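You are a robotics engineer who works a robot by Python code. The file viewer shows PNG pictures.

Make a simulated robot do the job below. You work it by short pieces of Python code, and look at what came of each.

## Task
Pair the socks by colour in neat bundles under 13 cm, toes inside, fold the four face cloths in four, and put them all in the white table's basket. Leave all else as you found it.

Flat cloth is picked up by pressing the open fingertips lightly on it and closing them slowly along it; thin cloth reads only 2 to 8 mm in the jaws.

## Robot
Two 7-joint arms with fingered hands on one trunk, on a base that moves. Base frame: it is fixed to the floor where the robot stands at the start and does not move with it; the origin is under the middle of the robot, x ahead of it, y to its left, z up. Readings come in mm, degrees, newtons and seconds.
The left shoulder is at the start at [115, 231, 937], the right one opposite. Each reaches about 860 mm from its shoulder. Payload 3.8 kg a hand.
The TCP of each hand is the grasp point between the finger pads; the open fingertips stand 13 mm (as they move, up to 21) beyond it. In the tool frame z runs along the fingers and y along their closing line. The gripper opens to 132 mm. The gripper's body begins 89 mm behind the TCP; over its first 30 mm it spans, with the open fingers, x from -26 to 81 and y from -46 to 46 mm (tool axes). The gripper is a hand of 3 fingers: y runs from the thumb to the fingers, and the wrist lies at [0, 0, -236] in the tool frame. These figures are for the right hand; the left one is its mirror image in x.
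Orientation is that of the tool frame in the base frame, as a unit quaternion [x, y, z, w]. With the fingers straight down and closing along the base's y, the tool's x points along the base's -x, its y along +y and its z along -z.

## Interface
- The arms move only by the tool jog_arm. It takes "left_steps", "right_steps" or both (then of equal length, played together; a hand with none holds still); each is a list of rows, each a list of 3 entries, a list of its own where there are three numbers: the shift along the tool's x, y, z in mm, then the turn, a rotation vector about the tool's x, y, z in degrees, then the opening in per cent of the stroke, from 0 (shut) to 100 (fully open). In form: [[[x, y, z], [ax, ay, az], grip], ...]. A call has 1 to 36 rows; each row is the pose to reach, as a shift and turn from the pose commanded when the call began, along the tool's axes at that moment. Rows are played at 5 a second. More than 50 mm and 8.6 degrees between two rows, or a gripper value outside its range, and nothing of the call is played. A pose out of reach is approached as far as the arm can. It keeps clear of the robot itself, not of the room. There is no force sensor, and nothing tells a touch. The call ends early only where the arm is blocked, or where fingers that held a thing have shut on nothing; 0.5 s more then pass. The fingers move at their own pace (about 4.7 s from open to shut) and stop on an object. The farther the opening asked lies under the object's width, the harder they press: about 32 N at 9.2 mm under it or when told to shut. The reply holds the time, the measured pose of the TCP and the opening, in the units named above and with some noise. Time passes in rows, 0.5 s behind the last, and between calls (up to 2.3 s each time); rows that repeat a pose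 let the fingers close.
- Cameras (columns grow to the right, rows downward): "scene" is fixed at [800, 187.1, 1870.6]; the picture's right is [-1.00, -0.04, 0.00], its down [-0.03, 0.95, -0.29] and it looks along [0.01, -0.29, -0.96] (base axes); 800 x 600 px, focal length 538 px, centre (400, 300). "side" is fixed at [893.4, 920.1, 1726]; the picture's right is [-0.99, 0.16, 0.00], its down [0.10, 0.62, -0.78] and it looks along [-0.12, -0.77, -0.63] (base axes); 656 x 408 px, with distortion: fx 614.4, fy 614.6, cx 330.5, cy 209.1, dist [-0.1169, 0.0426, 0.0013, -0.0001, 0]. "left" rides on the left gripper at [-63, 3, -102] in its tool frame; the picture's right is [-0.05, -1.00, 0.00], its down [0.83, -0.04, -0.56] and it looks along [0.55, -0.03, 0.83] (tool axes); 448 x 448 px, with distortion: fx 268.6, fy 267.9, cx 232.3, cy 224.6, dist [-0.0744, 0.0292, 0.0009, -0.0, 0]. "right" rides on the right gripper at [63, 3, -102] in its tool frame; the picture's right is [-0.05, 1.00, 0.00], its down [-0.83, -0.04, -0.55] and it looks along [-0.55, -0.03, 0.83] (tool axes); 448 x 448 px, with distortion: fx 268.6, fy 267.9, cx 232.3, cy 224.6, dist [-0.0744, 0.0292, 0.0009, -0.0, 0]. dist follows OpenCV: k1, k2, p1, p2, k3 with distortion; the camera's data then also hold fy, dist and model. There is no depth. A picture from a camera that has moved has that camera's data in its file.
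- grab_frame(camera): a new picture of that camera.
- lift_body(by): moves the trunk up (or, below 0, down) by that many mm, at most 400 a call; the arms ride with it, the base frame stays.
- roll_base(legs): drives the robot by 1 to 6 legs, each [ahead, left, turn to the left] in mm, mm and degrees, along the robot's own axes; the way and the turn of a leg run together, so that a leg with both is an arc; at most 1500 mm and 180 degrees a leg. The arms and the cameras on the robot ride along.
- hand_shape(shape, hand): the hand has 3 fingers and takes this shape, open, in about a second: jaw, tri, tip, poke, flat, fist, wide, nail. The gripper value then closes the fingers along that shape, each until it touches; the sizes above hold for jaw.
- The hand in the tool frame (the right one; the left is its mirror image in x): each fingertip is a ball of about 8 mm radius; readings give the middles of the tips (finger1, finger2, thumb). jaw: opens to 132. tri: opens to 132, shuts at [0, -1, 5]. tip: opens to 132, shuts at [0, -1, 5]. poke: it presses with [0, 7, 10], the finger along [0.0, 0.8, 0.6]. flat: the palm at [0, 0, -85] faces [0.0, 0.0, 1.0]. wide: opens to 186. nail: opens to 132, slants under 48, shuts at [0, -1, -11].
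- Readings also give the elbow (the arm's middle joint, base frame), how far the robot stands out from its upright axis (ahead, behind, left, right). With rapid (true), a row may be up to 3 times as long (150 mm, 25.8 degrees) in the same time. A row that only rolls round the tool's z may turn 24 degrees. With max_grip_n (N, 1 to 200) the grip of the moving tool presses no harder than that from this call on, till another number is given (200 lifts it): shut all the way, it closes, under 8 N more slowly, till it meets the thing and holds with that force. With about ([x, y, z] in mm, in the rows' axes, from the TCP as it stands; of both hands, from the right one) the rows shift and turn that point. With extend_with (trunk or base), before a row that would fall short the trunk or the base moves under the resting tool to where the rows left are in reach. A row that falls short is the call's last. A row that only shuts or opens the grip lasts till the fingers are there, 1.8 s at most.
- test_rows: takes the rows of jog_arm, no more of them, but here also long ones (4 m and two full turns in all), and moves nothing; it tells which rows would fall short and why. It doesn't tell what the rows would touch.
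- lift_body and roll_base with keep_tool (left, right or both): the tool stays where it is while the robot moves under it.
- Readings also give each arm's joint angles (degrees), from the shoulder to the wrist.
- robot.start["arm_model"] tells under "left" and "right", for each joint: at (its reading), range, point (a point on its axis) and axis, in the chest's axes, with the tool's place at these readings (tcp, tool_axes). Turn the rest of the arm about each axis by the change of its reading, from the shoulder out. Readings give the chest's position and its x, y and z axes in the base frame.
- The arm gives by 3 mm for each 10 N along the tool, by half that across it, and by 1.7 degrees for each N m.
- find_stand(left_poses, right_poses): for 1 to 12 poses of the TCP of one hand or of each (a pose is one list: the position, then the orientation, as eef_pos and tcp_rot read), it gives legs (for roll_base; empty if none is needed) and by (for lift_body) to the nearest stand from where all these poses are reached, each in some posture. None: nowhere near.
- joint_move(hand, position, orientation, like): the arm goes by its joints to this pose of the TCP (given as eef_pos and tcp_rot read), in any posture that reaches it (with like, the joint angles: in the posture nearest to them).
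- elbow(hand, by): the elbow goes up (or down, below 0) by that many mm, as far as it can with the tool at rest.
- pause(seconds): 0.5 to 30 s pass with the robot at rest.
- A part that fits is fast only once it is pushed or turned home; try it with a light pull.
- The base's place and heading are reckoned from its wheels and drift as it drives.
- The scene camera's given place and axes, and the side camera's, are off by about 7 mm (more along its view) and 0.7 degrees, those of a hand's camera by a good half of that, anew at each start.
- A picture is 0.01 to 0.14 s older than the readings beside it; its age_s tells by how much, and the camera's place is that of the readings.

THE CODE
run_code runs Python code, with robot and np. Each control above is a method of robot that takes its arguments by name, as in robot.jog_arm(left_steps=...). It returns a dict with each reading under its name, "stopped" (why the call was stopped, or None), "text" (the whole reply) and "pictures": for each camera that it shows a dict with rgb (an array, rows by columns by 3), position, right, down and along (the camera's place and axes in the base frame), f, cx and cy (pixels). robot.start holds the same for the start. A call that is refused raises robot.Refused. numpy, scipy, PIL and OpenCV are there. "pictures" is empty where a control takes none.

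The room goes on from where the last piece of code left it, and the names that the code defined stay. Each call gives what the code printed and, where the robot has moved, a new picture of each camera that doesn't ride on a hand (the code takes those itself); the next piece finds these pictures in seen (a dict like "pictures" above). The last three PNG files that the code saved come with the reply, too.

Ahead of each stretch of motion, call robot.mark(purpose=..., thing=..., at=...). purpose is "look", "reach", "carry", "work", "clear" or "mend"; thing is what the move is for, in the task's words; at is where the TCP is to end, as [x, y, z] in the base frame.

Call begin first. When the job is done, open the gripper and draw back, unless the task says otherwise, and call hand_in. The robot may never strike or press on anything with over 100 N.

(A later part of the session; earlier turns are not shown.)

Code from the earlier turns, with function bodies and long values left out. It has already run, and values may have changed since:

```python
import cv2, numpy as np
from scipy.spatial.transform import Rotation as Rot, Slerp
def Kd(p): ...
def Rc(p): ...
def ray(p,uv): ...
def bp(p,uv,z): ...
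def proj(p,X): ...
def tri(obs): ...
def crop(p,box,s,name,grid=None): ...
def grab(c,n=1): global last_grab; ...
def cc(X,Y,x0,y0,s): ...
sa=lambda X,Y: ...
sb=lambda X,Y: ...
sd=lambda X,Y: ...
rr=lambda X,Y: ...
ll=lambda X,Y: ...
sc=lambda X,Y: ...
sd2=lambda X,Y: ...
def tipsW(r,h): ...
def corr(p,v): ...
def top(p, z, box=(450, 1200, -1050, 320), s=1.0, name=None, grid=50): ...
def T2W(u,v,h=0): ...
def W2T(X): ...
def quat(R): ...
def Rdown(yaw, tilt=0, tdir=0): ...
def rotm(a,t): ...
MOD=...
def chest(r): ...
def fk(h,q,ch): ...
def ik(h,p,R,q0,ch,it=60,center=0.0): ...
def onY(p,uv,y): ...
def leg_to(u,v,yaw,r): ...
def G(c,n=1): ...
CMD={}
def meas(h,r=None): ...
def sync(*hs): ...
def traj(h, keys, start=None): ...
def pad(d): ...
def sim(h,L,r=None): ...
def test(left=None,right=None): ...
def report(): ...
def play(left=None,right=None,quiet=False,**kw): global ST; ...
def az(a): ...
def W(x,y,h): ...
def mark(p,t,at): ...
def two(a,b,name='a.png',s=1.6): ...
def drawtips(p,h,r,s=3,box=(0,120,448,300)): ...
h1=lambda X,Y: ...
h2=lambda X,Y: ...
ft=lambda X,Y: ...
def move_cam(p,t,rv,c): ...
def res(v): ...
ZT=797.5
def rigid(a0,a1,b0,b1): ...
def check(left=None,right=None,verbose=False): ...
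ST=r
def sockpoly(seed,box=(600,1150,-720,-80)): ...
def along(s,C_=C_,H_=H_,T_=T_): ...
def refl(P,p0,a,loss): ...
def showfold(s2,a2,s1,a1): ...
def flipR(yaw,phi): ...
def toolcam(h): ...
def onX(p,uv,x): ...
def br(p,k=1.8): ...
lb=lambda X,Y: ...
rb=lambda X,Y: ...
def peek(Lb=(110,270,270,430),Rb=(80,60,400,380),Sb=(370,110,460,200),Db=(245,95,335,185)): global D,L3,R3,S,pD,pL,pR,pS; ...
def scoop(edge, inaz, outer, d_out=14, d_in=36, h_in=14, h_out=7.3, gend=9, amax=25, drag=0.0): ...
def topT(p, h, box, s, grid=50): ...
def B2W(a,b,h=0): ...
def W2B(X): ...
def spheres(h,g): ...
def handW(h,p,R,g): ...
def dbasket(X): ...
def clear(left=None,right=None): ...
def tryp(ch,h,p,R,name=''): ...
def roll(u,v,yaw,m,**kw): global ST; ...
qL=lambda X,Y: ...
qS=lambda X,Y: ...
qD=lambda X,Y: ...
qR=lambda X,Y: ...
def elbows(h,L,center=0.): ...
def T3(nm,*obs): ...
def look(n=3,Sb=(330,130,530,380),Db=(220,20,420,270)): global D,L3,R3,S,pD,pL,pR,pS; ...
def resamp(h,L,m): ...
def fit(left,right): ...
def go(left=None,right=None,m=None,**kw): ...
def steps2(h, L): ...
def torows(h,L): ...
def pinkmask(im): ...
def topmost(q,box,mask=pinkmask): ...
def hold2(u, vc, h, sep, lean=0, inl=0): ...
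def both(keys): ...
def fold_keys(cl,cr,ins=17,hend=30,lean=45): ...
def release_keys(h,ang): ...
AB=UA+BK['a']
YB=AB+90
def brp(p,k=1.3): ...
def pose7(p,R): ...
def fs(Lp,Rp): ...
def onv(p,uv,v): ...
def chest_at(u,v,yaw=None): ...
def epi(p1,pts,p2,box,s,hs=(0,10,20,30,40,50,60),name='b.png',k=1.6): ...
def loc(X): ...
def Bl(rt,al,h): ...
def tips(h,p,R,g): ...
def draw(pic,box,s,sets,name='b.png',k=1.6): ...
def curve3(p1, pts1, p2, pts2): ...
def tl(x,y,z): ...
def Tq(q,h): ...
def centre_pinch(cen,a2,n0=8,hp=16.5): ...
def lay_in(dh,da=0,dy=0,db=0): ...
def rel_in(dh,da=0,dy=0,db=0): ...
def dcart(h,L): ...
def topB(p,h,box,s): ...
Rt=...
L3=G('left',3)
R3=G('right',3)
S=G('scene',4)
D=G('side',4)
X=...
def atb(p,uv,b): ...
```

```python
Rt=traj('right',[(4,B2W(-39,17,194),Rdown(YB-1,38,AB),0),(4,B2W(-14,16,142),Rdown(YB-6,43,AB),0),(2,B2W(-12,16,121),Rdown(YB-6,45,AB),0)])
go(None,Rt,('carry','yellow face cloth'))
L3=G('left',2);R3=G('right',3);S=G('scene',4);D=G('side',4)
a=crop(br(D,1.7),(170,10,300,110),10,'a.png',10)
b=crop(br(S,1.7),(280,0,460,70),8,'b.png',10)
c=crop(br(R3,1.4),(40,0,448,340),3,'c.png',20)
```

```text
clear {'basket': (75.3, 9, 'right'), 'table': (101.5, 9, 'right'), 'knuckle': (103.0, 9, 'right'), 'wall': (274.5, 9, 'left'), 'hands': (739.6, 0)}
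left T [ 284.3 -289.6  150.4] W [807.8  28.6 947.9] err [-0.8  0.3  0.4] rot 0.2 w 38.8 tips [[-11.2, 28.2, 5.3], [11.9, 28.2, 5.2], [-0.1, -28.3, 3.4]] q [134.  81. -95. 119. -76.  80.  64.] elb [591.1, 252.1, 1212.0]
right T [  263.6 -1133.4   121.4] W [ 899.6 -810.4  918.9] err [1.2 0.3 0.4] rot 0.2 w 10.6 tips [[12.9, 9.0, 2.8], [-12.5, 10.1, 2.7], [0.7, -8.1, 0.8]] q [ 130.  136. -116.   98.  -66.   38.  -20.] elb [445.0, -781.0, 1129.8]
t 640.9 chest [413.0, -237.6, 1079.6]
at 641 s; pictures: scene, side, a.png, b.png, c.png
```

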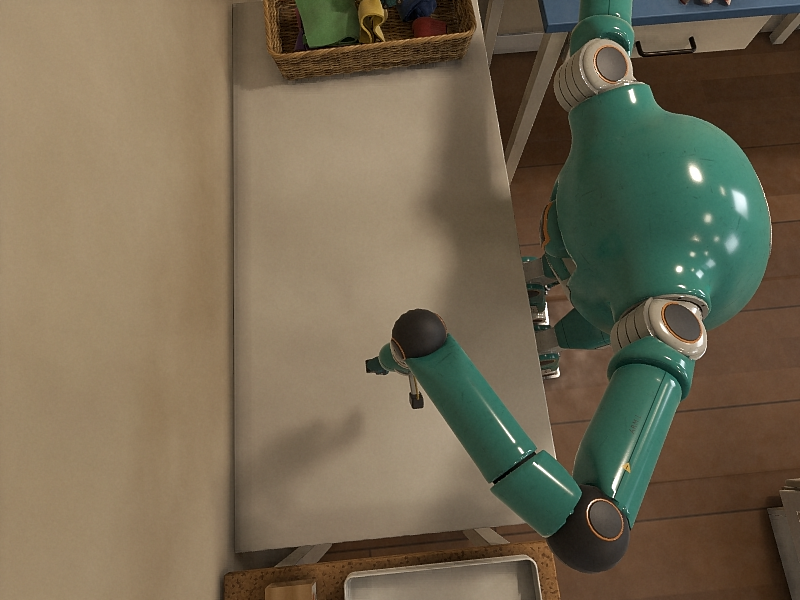

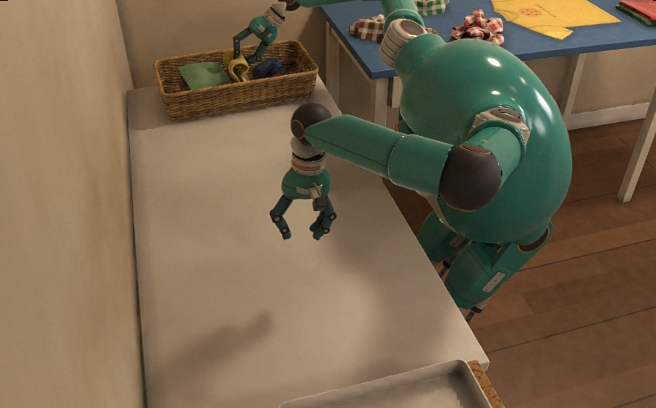

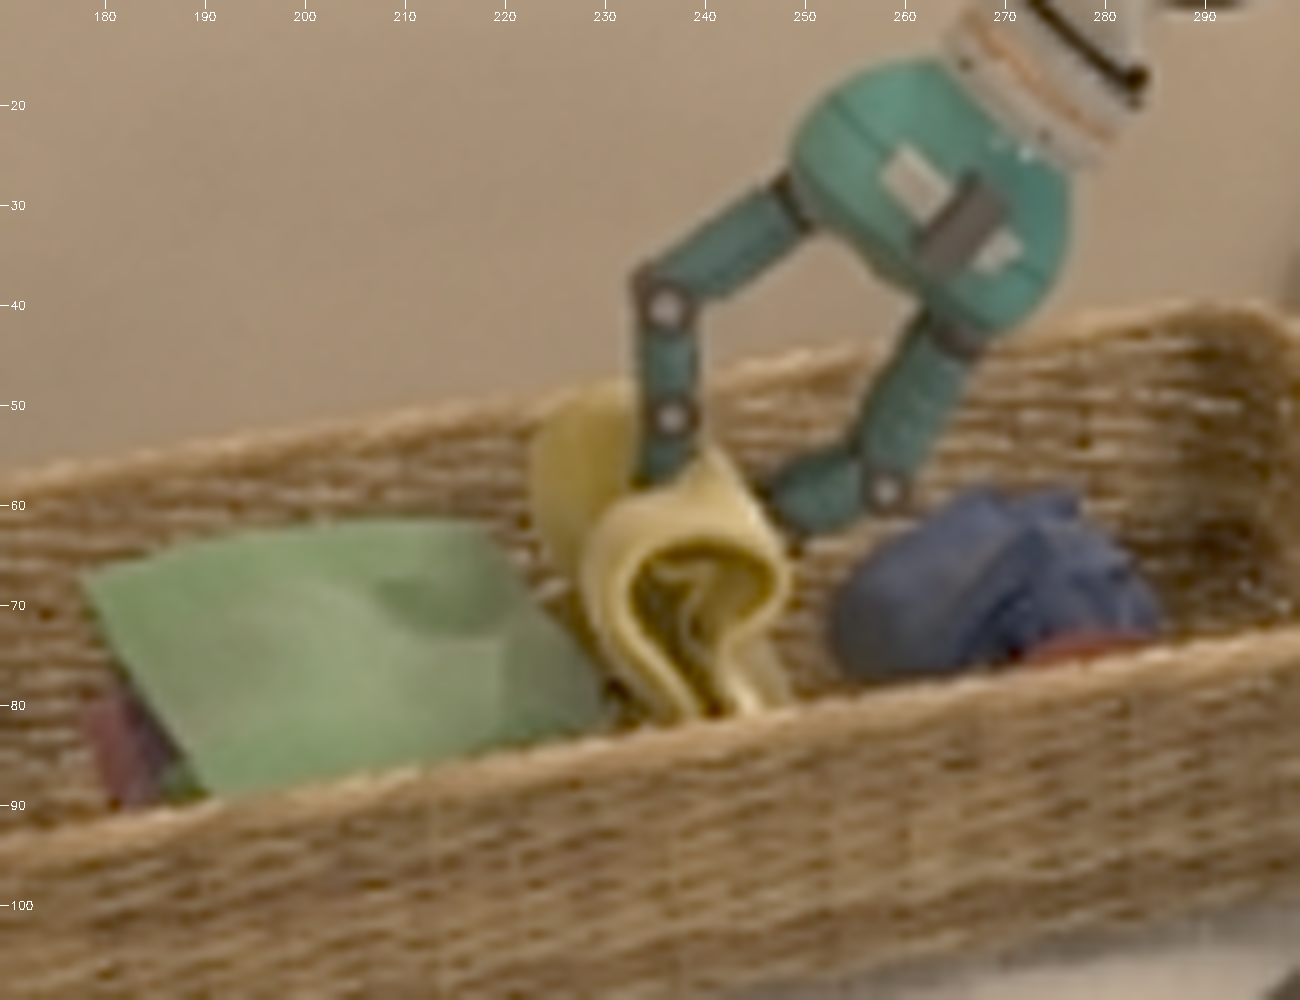

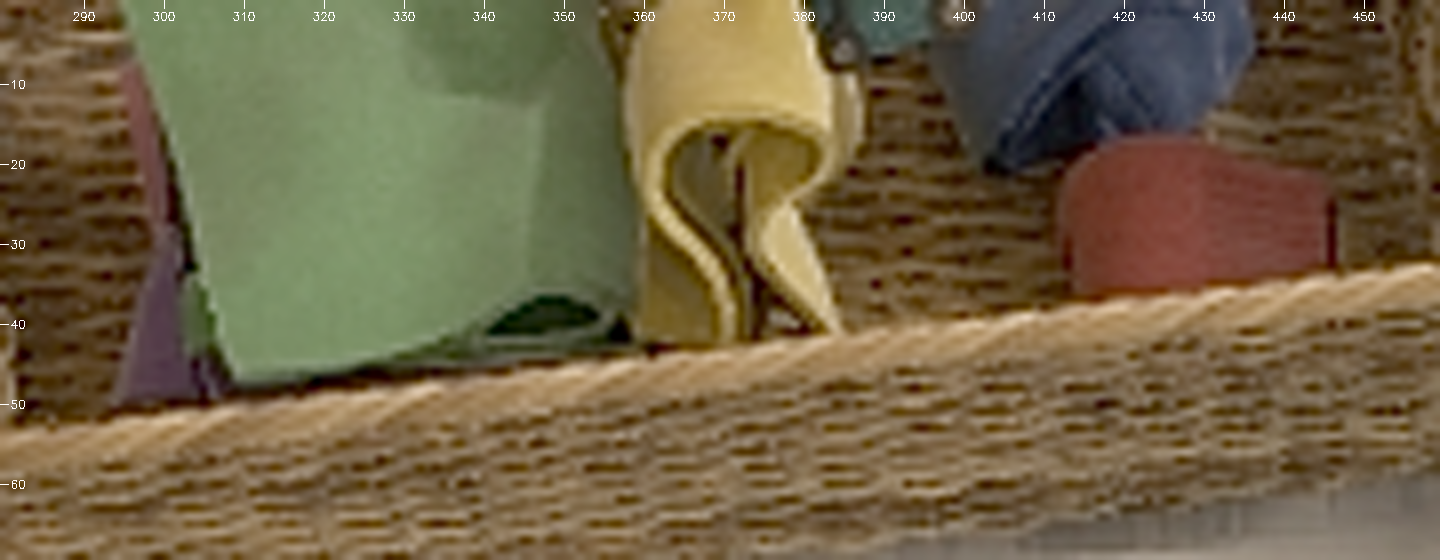

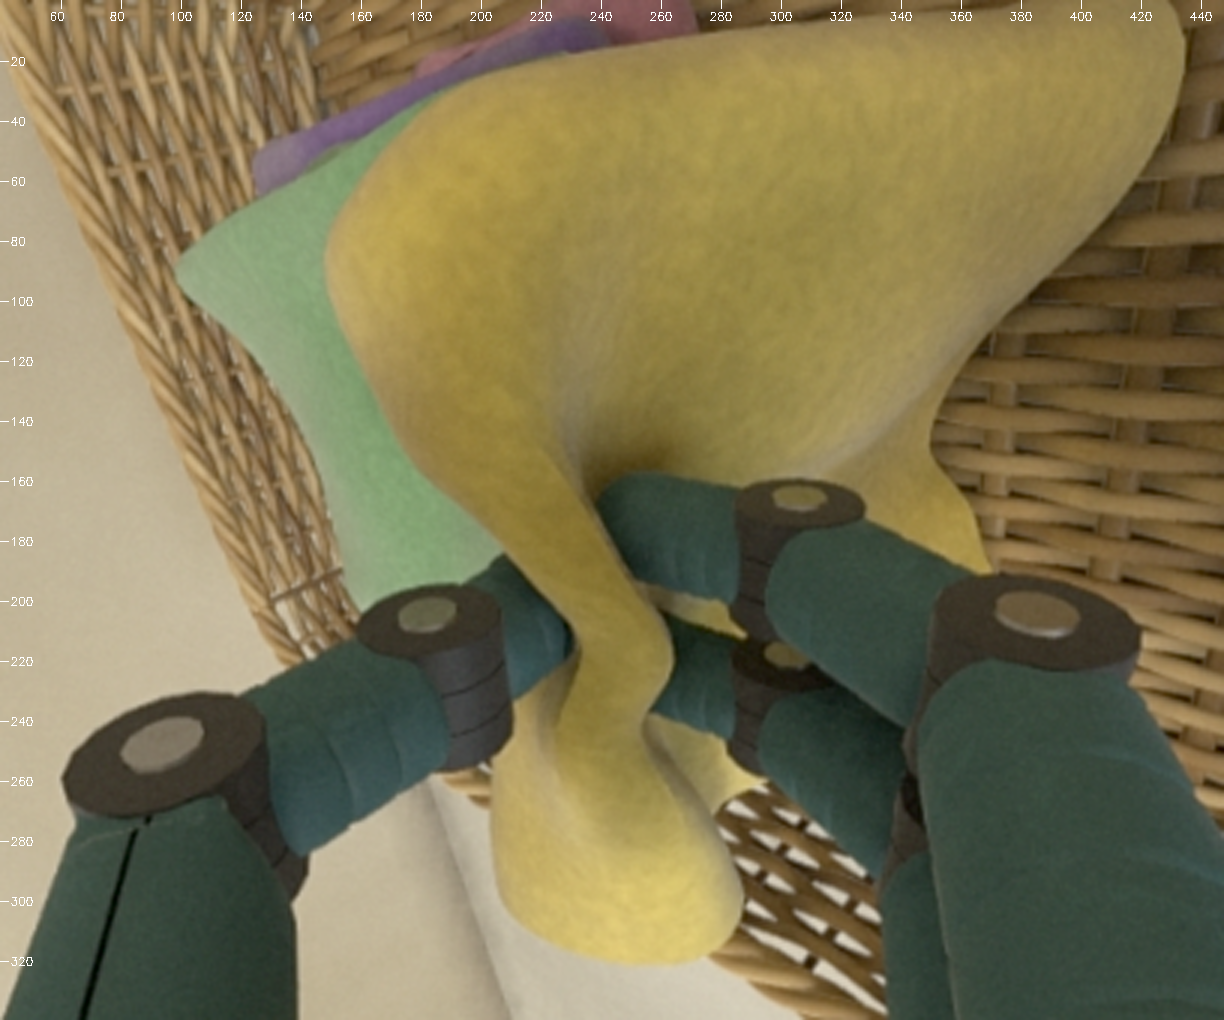

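```python
for h in (6,15,25,40):
    print(h,'right tip',W2B(np.ravel(bp(R3,(434,20),ZT+h))).round(),'mid',W2B(np.ravel(bp(R3,(350,145),ZT+h))).round(),'mid2',W2B(np.ravel(bp(R3,(370,190),ZT+h))).round(),'l4 S',W2B(np.ravel(bp(S,(385,41),ZT+h))).round(),'l4 R',W2B(np.ravel(bp(R3,(296,260),ZT+h))).round(),'rt S',W2B(np.ravel(bp(S,(387.5,14),ZT+h))).round())
for nm,o in (('spine left',[(D,(240,63)),(S,(371,14))]),('waist',[(D,(242,75)),(S,(374.5,29))])):
    X=T3(nm,*o); print('   B',W2B(X).round())
for h in (6,15,25,40): print(h, W2B(np.ravel(bp(S,(370.5,42),ZT+h))).round())
```

```text
6 right tip [-46. -40.   6.] mid [-9. 28.  6.] mid2 [-27.  60.   6.] l4 S [-34.  33.   6.] l4 R [ 41. 164.   6.] rt S [-51. -49.   6.]
15 right tip [-48. -40.  15.] mid [-13.  25.  15.] mid2 [-30.  55.  15.] l4 S [-33.  41.  15.] l4 R [ 35. 154.  15.] rt S [-50. -40.  15.]
25 right tip [-51. -40.  25.] mid [-17.  21.  25.] mid2 [-33.  49.  25.] l4 S [-32.  50.  25.] l4 R [ 28. 143.  25.] rt S [-49. -30.  25.]
40 right tip [-54. -40.  40.] mid [-24.  15.  40.] mid2 [-38.  41.  40.] l4 S [-31.  64.  40.] l4 R [ 17. 126.  40.] rt S [-47. -15.  40.]
spine left [ 896. -744.] h 141 [2.1, 2.1]
   B [ -3.  82. 141.]
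waist [ 891. -740.] h 104 [0.4, 0.4]
   B [ -7.  87. 104.]
6 [ 1. 31.  6.]
15 [ 2. 39. 15.]
25 [ 2. 48. 25.]
40 [ 3. 62. 40.]
at 641 s; pictures: none, as the robot has not moved
```

```python
ea=np.array([np.cos(np.radians(AB)),np.sin(np.radians(AB)),0])
def RB(dy,ln,roll): return Rot.from_rotvec(ea*np.radians(roll)).as_matrix()@Rdown(YB+dy,ln,AB)
Rt=traj('right',[(2,B2W(-10,18,119),RB(0,45,-10),0),(2,B2W(-16,19,106),RB(2,45,-12),0),(3,B2W(-58,20,106),RB(3,45,-12),0),(2,B2W(-88,21,102),RB(4,43,-12),0)])
go(None,Rt,('carry','yellow face cloth'))
def bl():
    global L3,R3,S,D
    R3=G('right',3);S=G('scene',4);D=G('side',4)
    a=crop(br(D,1.7),(190,25,320,110),10,'a.png',10)
    b=crop(br(S,1.7),(310,0,470,60),9,'b.png',10)
    c=crop(br(R3,1.4),(0,0,448,360),2.8,'c.png',20)
bl()
```

```text
clear {'basket': (56.0, 8, 'right'), 'table': (80.9, 8, 'right'), 'knuckle': (83.3, 8, 'right'), 'wall': (274.5, 8, 'left'), 'hands': (724.6, 3)}
left T [ 284.4 -289.5  150.1] W [807.9  28.7 947.6] err [-0.7  0.4  0.1] rot 0.2 w 38.8 tips [[-11.2, 28.2, 5.3], [11.9, 28.2, 5.2], [-0.1, -28.3, 3.4]] q [134.  81. -95. 119. -76.  80.  64.] elb [591.1, 253.2, 1211.0]
right T [  187.  -1131.6   103.7] W [ 823.5 -818.8  901.2] err [0.8 0.2 1.7] rot 0.2 w 10.4 tips [[12.9, 9.0, 2.8], [-12.8, 8.2, 3.5], [0.7, -8.1, 0.8]] q [ 109.  146. -109.  114.  -75.   24.  -28.] elb [383.0, -756.9, 1173.0]
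t 643.3 chest [413.3, -237.7, 1078.6]
at 644 s; pictures: scene, side, a.png, b.png, c.png
```

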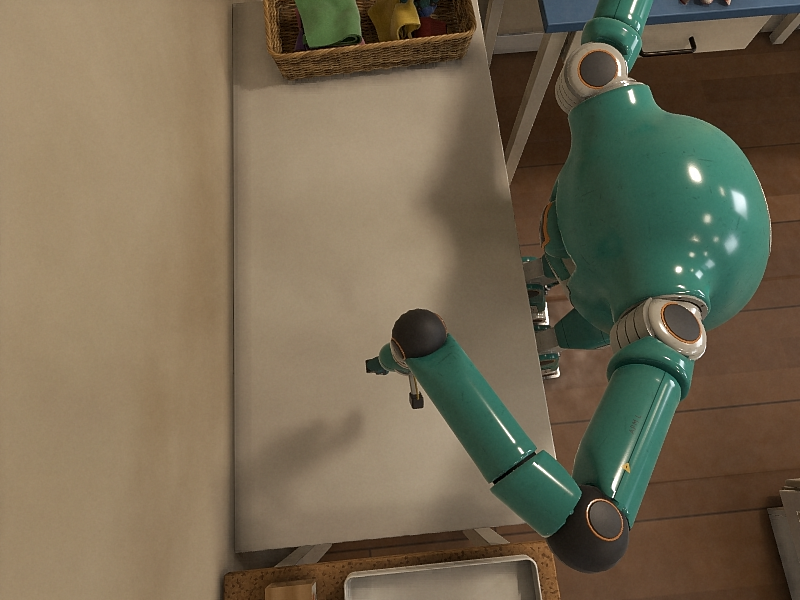

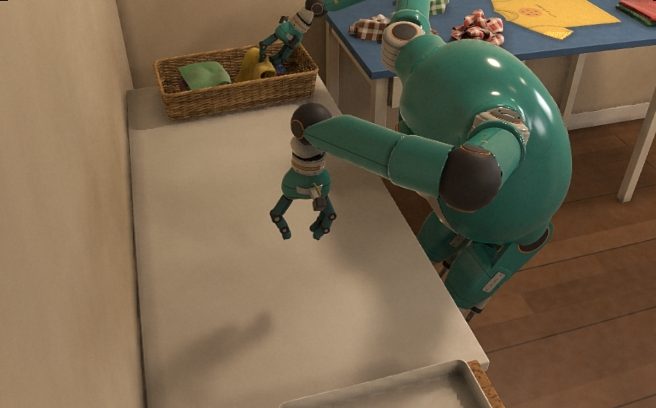

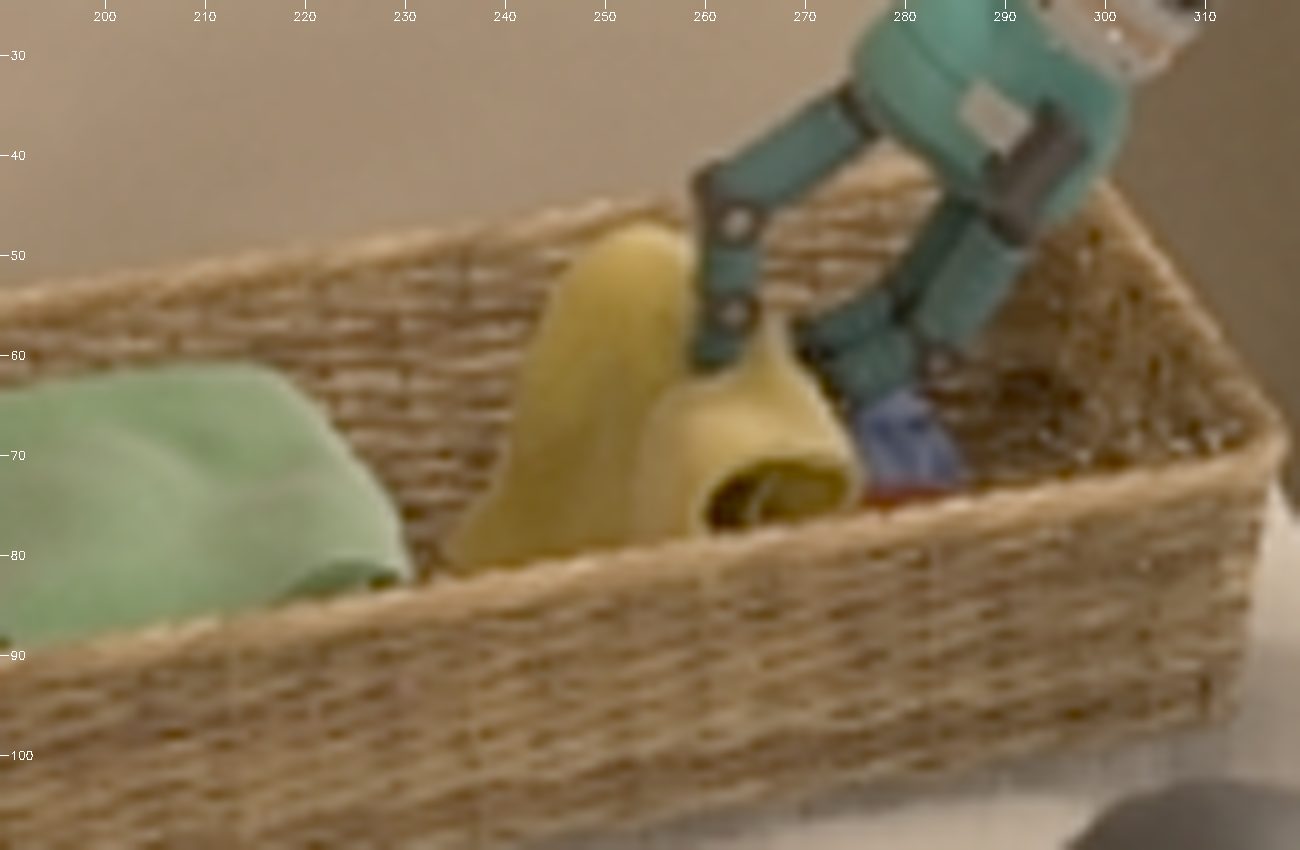

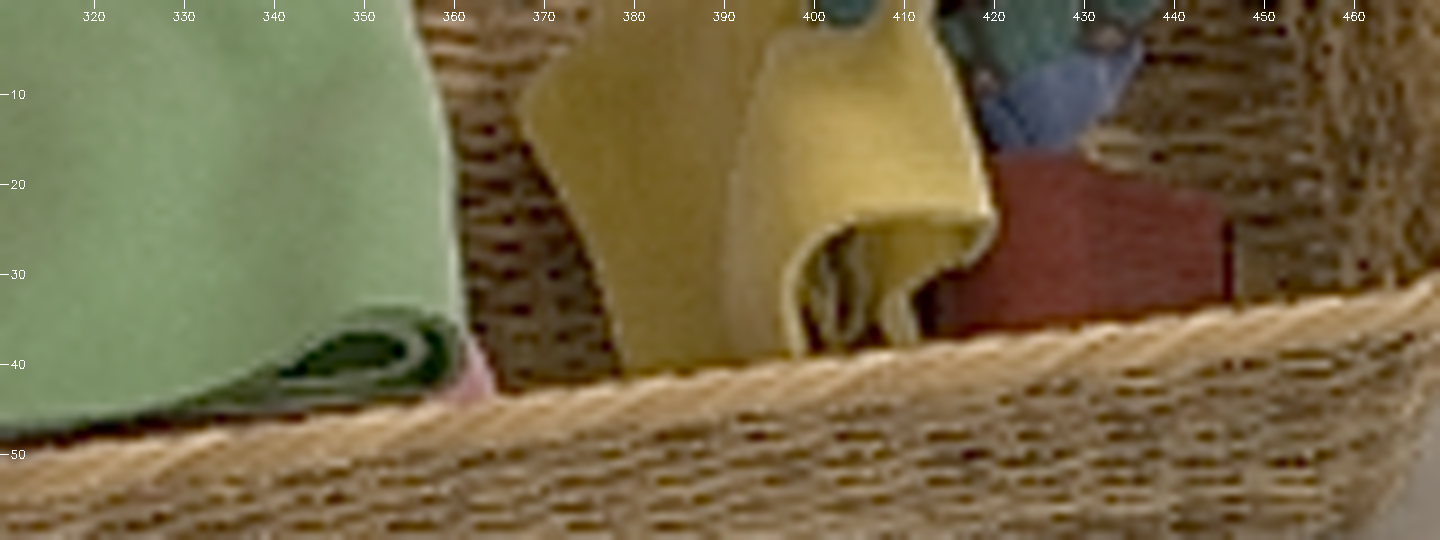

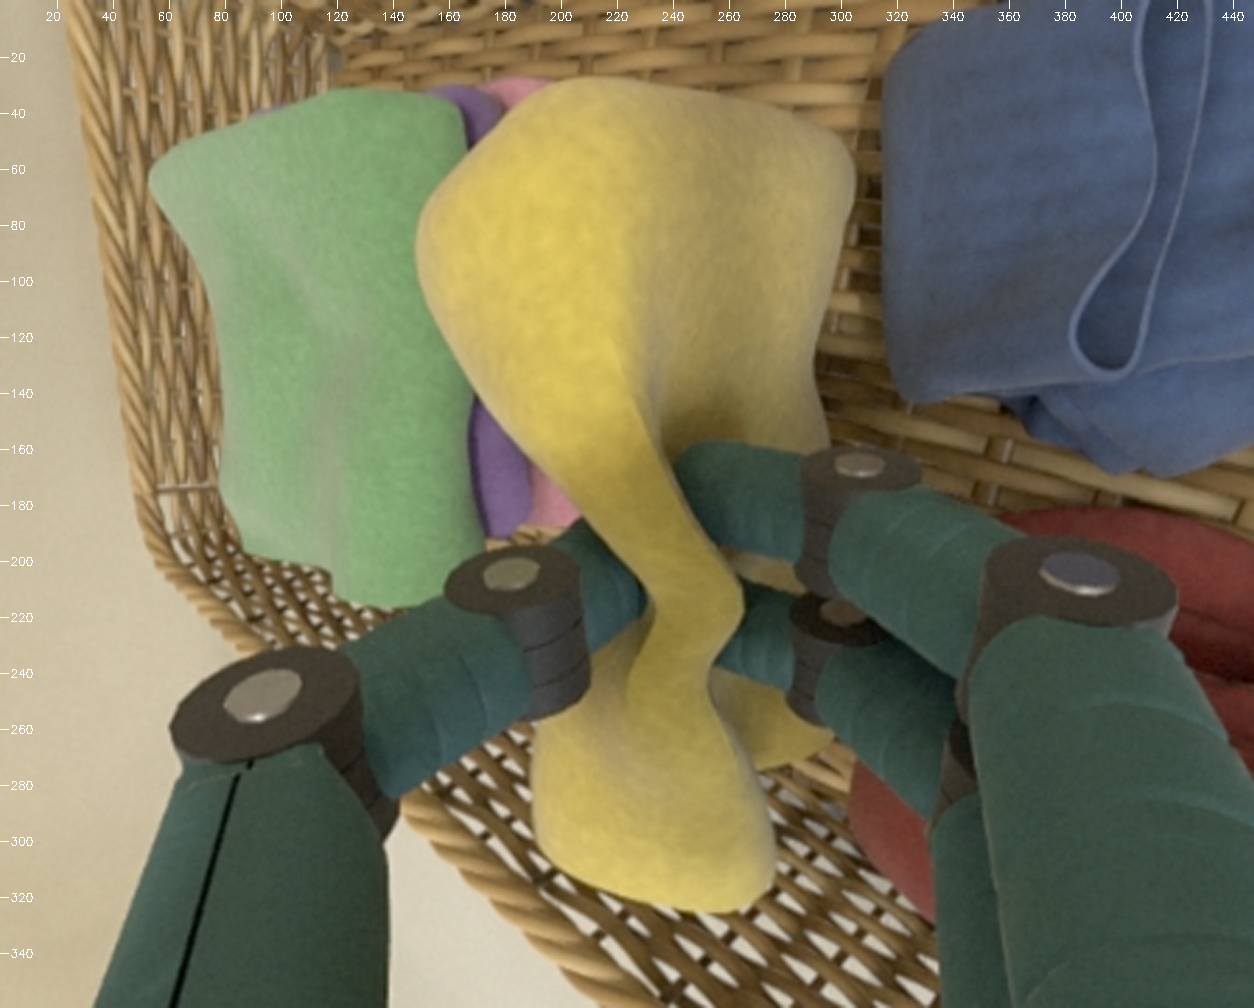

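```python
for h in (8,20,35):
    print(h,'right tip',W2B(np.ravel(bp(R3,(305,62),ZT+h))).round(),'mid',W2B(np.ravel(bp(R3,(290,130),ZT+h))).round(),'mid2',W2B(np.ravel(bp(R3,(296,160),ZT+h))).round(),'l4 R',W2B(np.ravel(bp(R3,(297,262),ZT+h))).round(),'top rt S',W2B(np.ravel(bp(S,(367.5,12),ZT+h))).round(),'top mid',W2B(np.ravel(bp(S,(379,41),ZT+h))).round(),'red',W2B(np.ravel(bp(R3,(303,288),ZT+h))).round())
for nm,o in (('spine left',[(D,(269,70)),(S,(411,23))]),('spine left2',[(D,(276,72)),(S,(420,24))]),('spine right',[(D,(254,47)),(R3,(190,80))])):
    X=T3(nm,*o); print('   B',W2B(X).round())
for b in (70,80,90): print(b,atb(S,(398,39),b),atb(S,(411,38),b),atb(R3,(297,262),b),atb(R3,(270,275),b))
c=crop(br(R3,1.8),(240,140,360,320),7,'c.png',10)
```

```text
8 right tip [-49. -52.   8.] mid [-50.  -7.   8.] mid2 [-61.  13.   8.] l4 R [-84.  91.   8.] top rt S [ -2. -60.   8.] top mid [-20.  32.   8.] red [-96. 111.   8.]
20 right tip [-56. -50.  20.] mid [-57.  -8.  20.] mid2 [-67.  11.  20.] l4 R [-89.  84.  20.] top rt S [ -2. -48.  20.] top mid [-19.  43.  20.] red [-100.  102.   20.]
35 right tip [-65. -47.  35.] mid [-65.  -9.  35.] mid2 [-75.   8.  35.] l4 R [-95.  75.  35.] top rt S [ -1. -33.  35.] top mid [-17.  57.  35.] red [-105.   91.   35.]
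spine left [ 810. -760.] h 104 [0.2, 0.2]
   B [-90.  82. 104.]
spine left2 [ 789. -771.] h 91 [0.6, 0.6]
   B [-112.   74.   91.]
spine right [ 844. -863.] h 131 [4.4, 4.4]
   B [-75. -26. 131.]
70 [-61.  70.  48.] [-92.  70.  47.] [-98.  70.  43.] [-95.  70.  71.]
80 [-60.  80.  59.] [-91.  80.  58.] [-92.  80.  27.] [-88.  80.  57.]
90 [-59.  90.  70.] [-89.  90.  68.] [-85.  90.  10.] [-82.  90.  44.]
at 644 s; pictures: c.png
```

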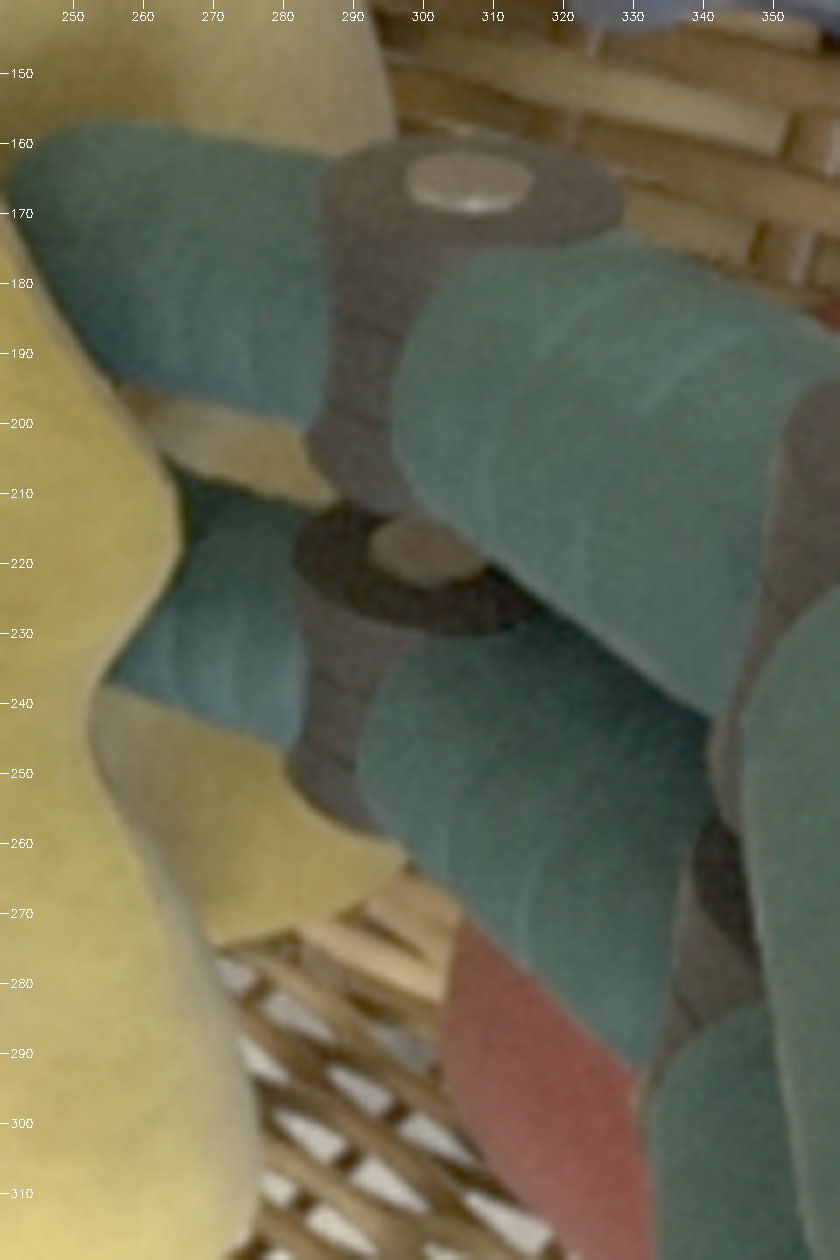

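```python
Rt=traj('right',[(2,B2W(-116,21,116),RB(6,38,-11),0),(3,B2W(-150,21,104),RB(8,32,-9),0)])
go(None,Rt,('carry','yellow face cloth'))
bl()
```

```text
clear {'basket': (17.1, 4, 'right'), 'table': (84.1, 4, 'right'), 'knuckle': (91.3, 4, 'right'), 'wall': (274.5, 4, 'left'), 'hands': (740.8, 0)}
right 5 rows, max step 16.6 mm 2.6 deg
right sim err 6.9@4 qmin [  62.  147. -103.  114.  -66.   17.  -84.] qmax [ 98. 147. -90. 116.  -6.  23. -34.] elbow zmin 1204
right hand would fall short: row 3, 4, 5 (row 3: joint 2 at its end (1 is at the shoulder); short by 9.0 mm and 1.0 degrees; another posture of the arm reaches the last pose; with extend_with the robot looks for a place from which the rows are in reach)
right fingertips at the last pose, as now bent (base frame): [[761.0, -845.0, 898.0], [754.0, -822.0, 893.0], [770.0, -827.0, 906.0]]
Traceback (most recent call last):
  File "code271", line 2, in <module>
    go(None,Rt,('carry','yellow face cloth'))
    ~~^^^^^^^^^^^^^^^^^^^^^^^^^^^^^^^^^^^^^^^
  File "code141", line 14, in go
    left,right=fit(left,right); return _go(left,right,m,**kw)
                                       ~~~^^^^^^^^^^^^^^^^^^^
  File "code44", line 42, in go
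    assert check(left,right),'not in reach'
           ~~~~~^^^^^^^^^^^^
AssertionError: not in reach
at 644 s; pictures: scene, side
```

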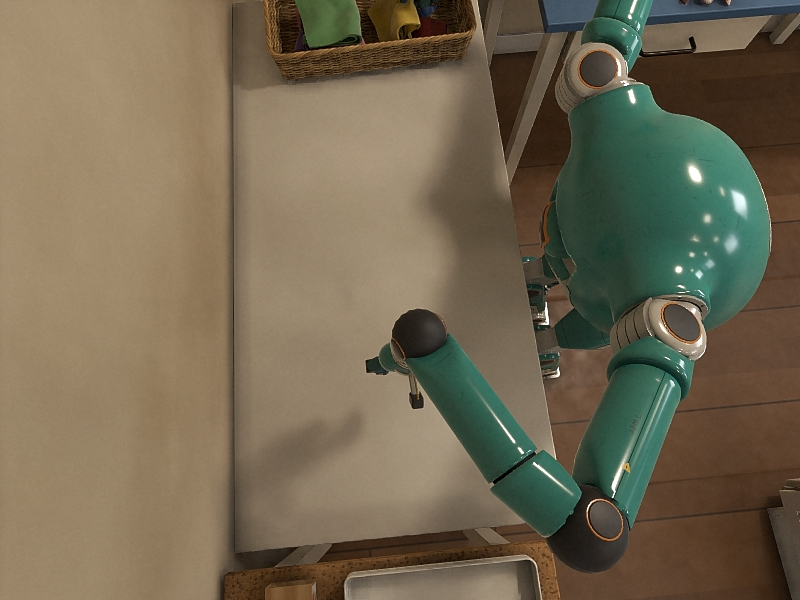

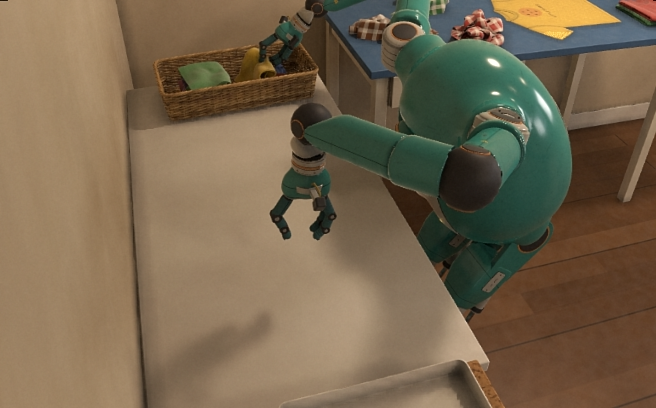

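```python
def swing(h,p,R,q0,ch,n=14,step=8):
    MOD_=MOD[h]; rg=MOD_['rg'].copy(); MOD_['rg']=np.array([[-400,400.]]*7)
    try:
        q,e,pts=ik(h,p,R,q0,ch,it=60); out=[(q,pts[3])]
        for sg in (1,-1):
            qq=q.copy(); prev=None
            for i in range(n):
                pp,RR,pts,axs=fk(h,qq,ch); J=np.vstack([np.cross(axs,pp-pts).T,200*axs.T]); nv=np.linalg.svd(J)[2][-1]
                if prev is None: nv=nv*np.sign(nv[0])*sg
                elif nv@prev<0: nv=-nv
                prev=nv; qq,e,pts=ik(h,p,R,qq+nv*step*2,ch,it=30)
                out.append((qq,pts[3])) if sg>0 else out.insert(0,(qq,pts[3]))
    finally: MOD_['rg']=rg
    for q,e in out:
        ok=np.all((q>rg[:,0])&(q<rg[:,1])); print('   ',q.round(),W2T(e).round(),'ok' if ok else '')
ch=chest(ST); q0=ST['right_joint angles']
print('now'); swing('right',*CMD['right'],q0,ch,n=7,step=9)
print('back'); swing('right',B2W(-150,21,104),RB(8,28,-6),q0,ch,n=7,step=9)
print('final'); swing('right',B2W(-112,21,66),RB(10,36,0),q0,ch,n=7,step=9)
```

```text
now
    [  69.  142.  -92.  115.   11.    9. -100.] [-176. -992.  464.] ok
    [ 73. 142. -94. 115.  -2.   9. -88.] [-183. -994.  458.] ok
    [ 76. 142. -96. 115. -15.   9. -77.] [-190. -996.  452.] ok
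    [ 80. 143. -97. 115. -28.  10. -65.] [-196. -999.  445.] ok
    [ 84. 143. -99. 115. -41.  11. -53.] [ -204. -1001.   436.] ok
    [  90.  144. -102.  115.  -53.   14.  -43.] [ -214. -1004.   423.] ok
    [  98.  145. -105.  115.  -65.   18.  -34.] [ -227. -1008.   404.] ok
    [ 108.  146. -109.  115.  -75.   24.  -28.] [ -241. -1011.   376.] ok
    [ 120.  149. -113.  114.  -83.   32.  -25.] [ -254. -1013.   338.] 
    [ 133.  153. -116.  114.  -90.   42.  -24.] [ -261. -1013.   292.] 
    [ 146.  157. -118.  113.  -96.   52.  -25.] [ -259. -1008.   243.] 
    [ 158.  162. -118.  113. -102.   63.  -27.] [ -246. -1000.   193.] 
    [ 169.  167. -117.  113. -108.   73.  -30.] [-223. -988.  146.] 
    [ 181.  171. -115.  112. -115.   84.  -34.] [-189. -972.  106.] 
    [ 192.  175. -112.  112. -122.   94.  -39.] [-148. -954.   76.] 
back
    [ 43. 148. -81. 112.  12.  24. -95.] [-129. -952.  517.] 
    [ 50. 148. -83. 112.  -0.  24. -84.] [-147. -959.  509.] 
    [ 57. 147. -86. 112. -13.  24. -74.] [-164. -965.  499.] 
    [ 64. 147. -88. 112. -25.  26. -64.] [-182. -972.  486.] ok
    [ 73. 147. -91. 112. -37.  29. -54.] [-200. -979.  471.] ok
    [ 82. 147. -94. 112. -49.  33. -45.] [-218. -986.  450.] 
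    [ 93. 148. -98. 112. -59.  38. -39.] [-236. -993.  423.] 
    [ 105.  149. -102.  112.  -69.   45.  -33.] [ -252. -1000.   390.] 
    [ 117.  151. -105.  112.  -77.   53.  -30.] [ -263. -1006.   350.] 
    [ 130.  153. -108.  111.  -84.   63.  -28.] [ -266. -1009.   305.] 
    [ 143.  156. -110.  111.  -91.   73.  -28.] [ -261. -1010.   257.] 
    [ 155.  160. -111.  111.  -98.   83.  -29.] [ -246. -1006.   210.] 
    [ 168.  163. -110.  111. -105.   93.  -31.] [ -221. -1000.   166.] 
    [ 179.  166. -109.  110. -113.  103.  -34.] [-188. -990.  129.] 
    [ 190.  169. -108.  110. -121.  112.  -39.] [-148. -978.  101.] 
final
    [  54.  138.  -88.  107.   20.   24. -106.] [-132. -997.  470.] ok
    [ 62. 138. -92. 107.   8.  23. -96.] [ -148. -1001.   460.] ok
    [ 70. 138. -96. 107.  -4.  23. -86.] [ -163. -1006.   450.] ok
    [  78.  139. -100.  107.  -16.   24.  -76.] [ -177. -1009.   438.] ok
    [  86.  139. -104.  107.  -28.   25.  -67.] [ -191. -1013.   424.] ok
    [  95.  141. -108.  106.  -40.   28.  -58.] [ -206. -1016.   406.] ok
    [ 105.  142. -112.  106.  -51.   32.  -50.] [ -220. -1019.   383.] ok
    [ 116.  145. -115.  106.  -61.   38.  -43.] [ -234. -1021.   354.] ok
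    [ 127.  148. -118.  105.  -71.   45.  -39.] [ -245. -1021.   318.] 
    [ 139.  152. -120.  105.  -80.   54.  -36.] [ -250. -1018.   275.] 
    [ 151.  157. -120.  105.  -88.   63.  -34.] [ -246. -1012.   228.] 
    [ 162.  162. -119.  104.  -96.   74.  -35.] [ -232. -1003.   182.] 
    [ 173.  166. -117.  104. -103.   84.  -37.] [-208. -990.  139.] 
    [ 184.  170. -114.  104. -111.   94.  -40.] [-175. -975.  104.] 
    [ 194.  174. -110.  103. -120.  104.  -44.] [-136. -959.   79.]
at 644 s; pictures: none, as the robot has not moved
```

```python
for l1,r1,l2,r2 in ((32,-7,22,-4),(30,-6,18,-3),(32,-4,24,0)):
    Rt=traj('right',[(3,B2W(-116,21,116),RB(6,l1,r1),0),(3,B2W(-150,21,104),RB(8,l2,r2),0)])
    print(l1,r1,l2,r2,check(None,Rt))
```

```text
32 -7 22 -4 True
30 -6 18 -3 True
32 -4 24 0 True
at 644 s; pictures: scene, side
```

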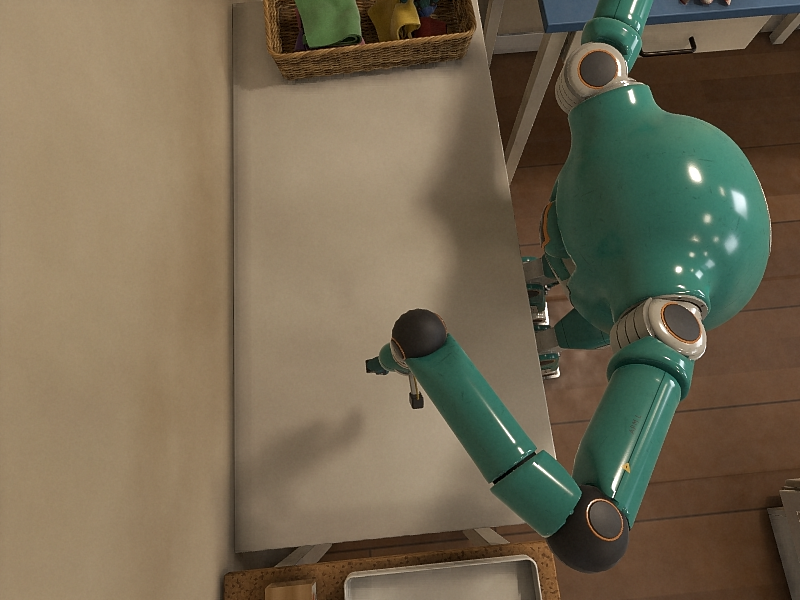

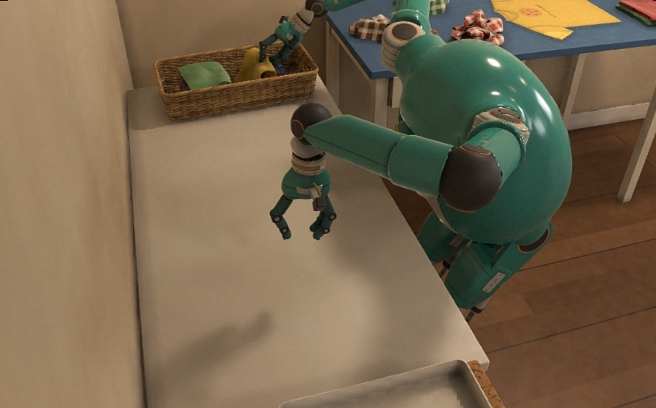

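```python
Rt=traj('right',[(3,B2W(-117,21,113),RB(6,32,-7),0),(3,B2W(-152,21,98),RB(8,23,-4),0)])
go(None,Rt,('carry','yellow face cloth'))
bl()
```

```text
clear {'basket': (20.8, 5, 'right'), 'table': (80.2, 5, 'right'), 'knuckle': (89.0, 0, 'right'), 'wall': (274.5, 5, 'left'), 'hands': (740.3, 0)}
left T [ 284.4 -289.5  150.2] W [807.9  28.7 947.7] err [-0.7  0.4  0.2] rot 0.2 w 38.8 tips [[-11.2, 28.2, 5.3], [11.9, 28.2, 5.2], [-0.1, -28.3, 3.4]] q [134.  81. -95. 119. -76.  80.  64.] elb [591.1, 253.2, 1211.0]
right T [  123.2 -1135.     99.1] W [ 760.7 -830.7  896.6] err [ 1.  -0.5  1.1] rot 0.3 w 10.0 tips [[11.3, 9.9, 2.9], [-12.2, 9.7, 2.9], [0.5, -6.5, 1.0]] q [ 103.  146. -100.  109.  -68.   51.  -32.] elb [390.0, -752.9, 1192.2]
t 645.3 chest [413.3, -237.7, 1078.9]
at 646 s; pictures: scene, side, a.png, b.png, c.png
```

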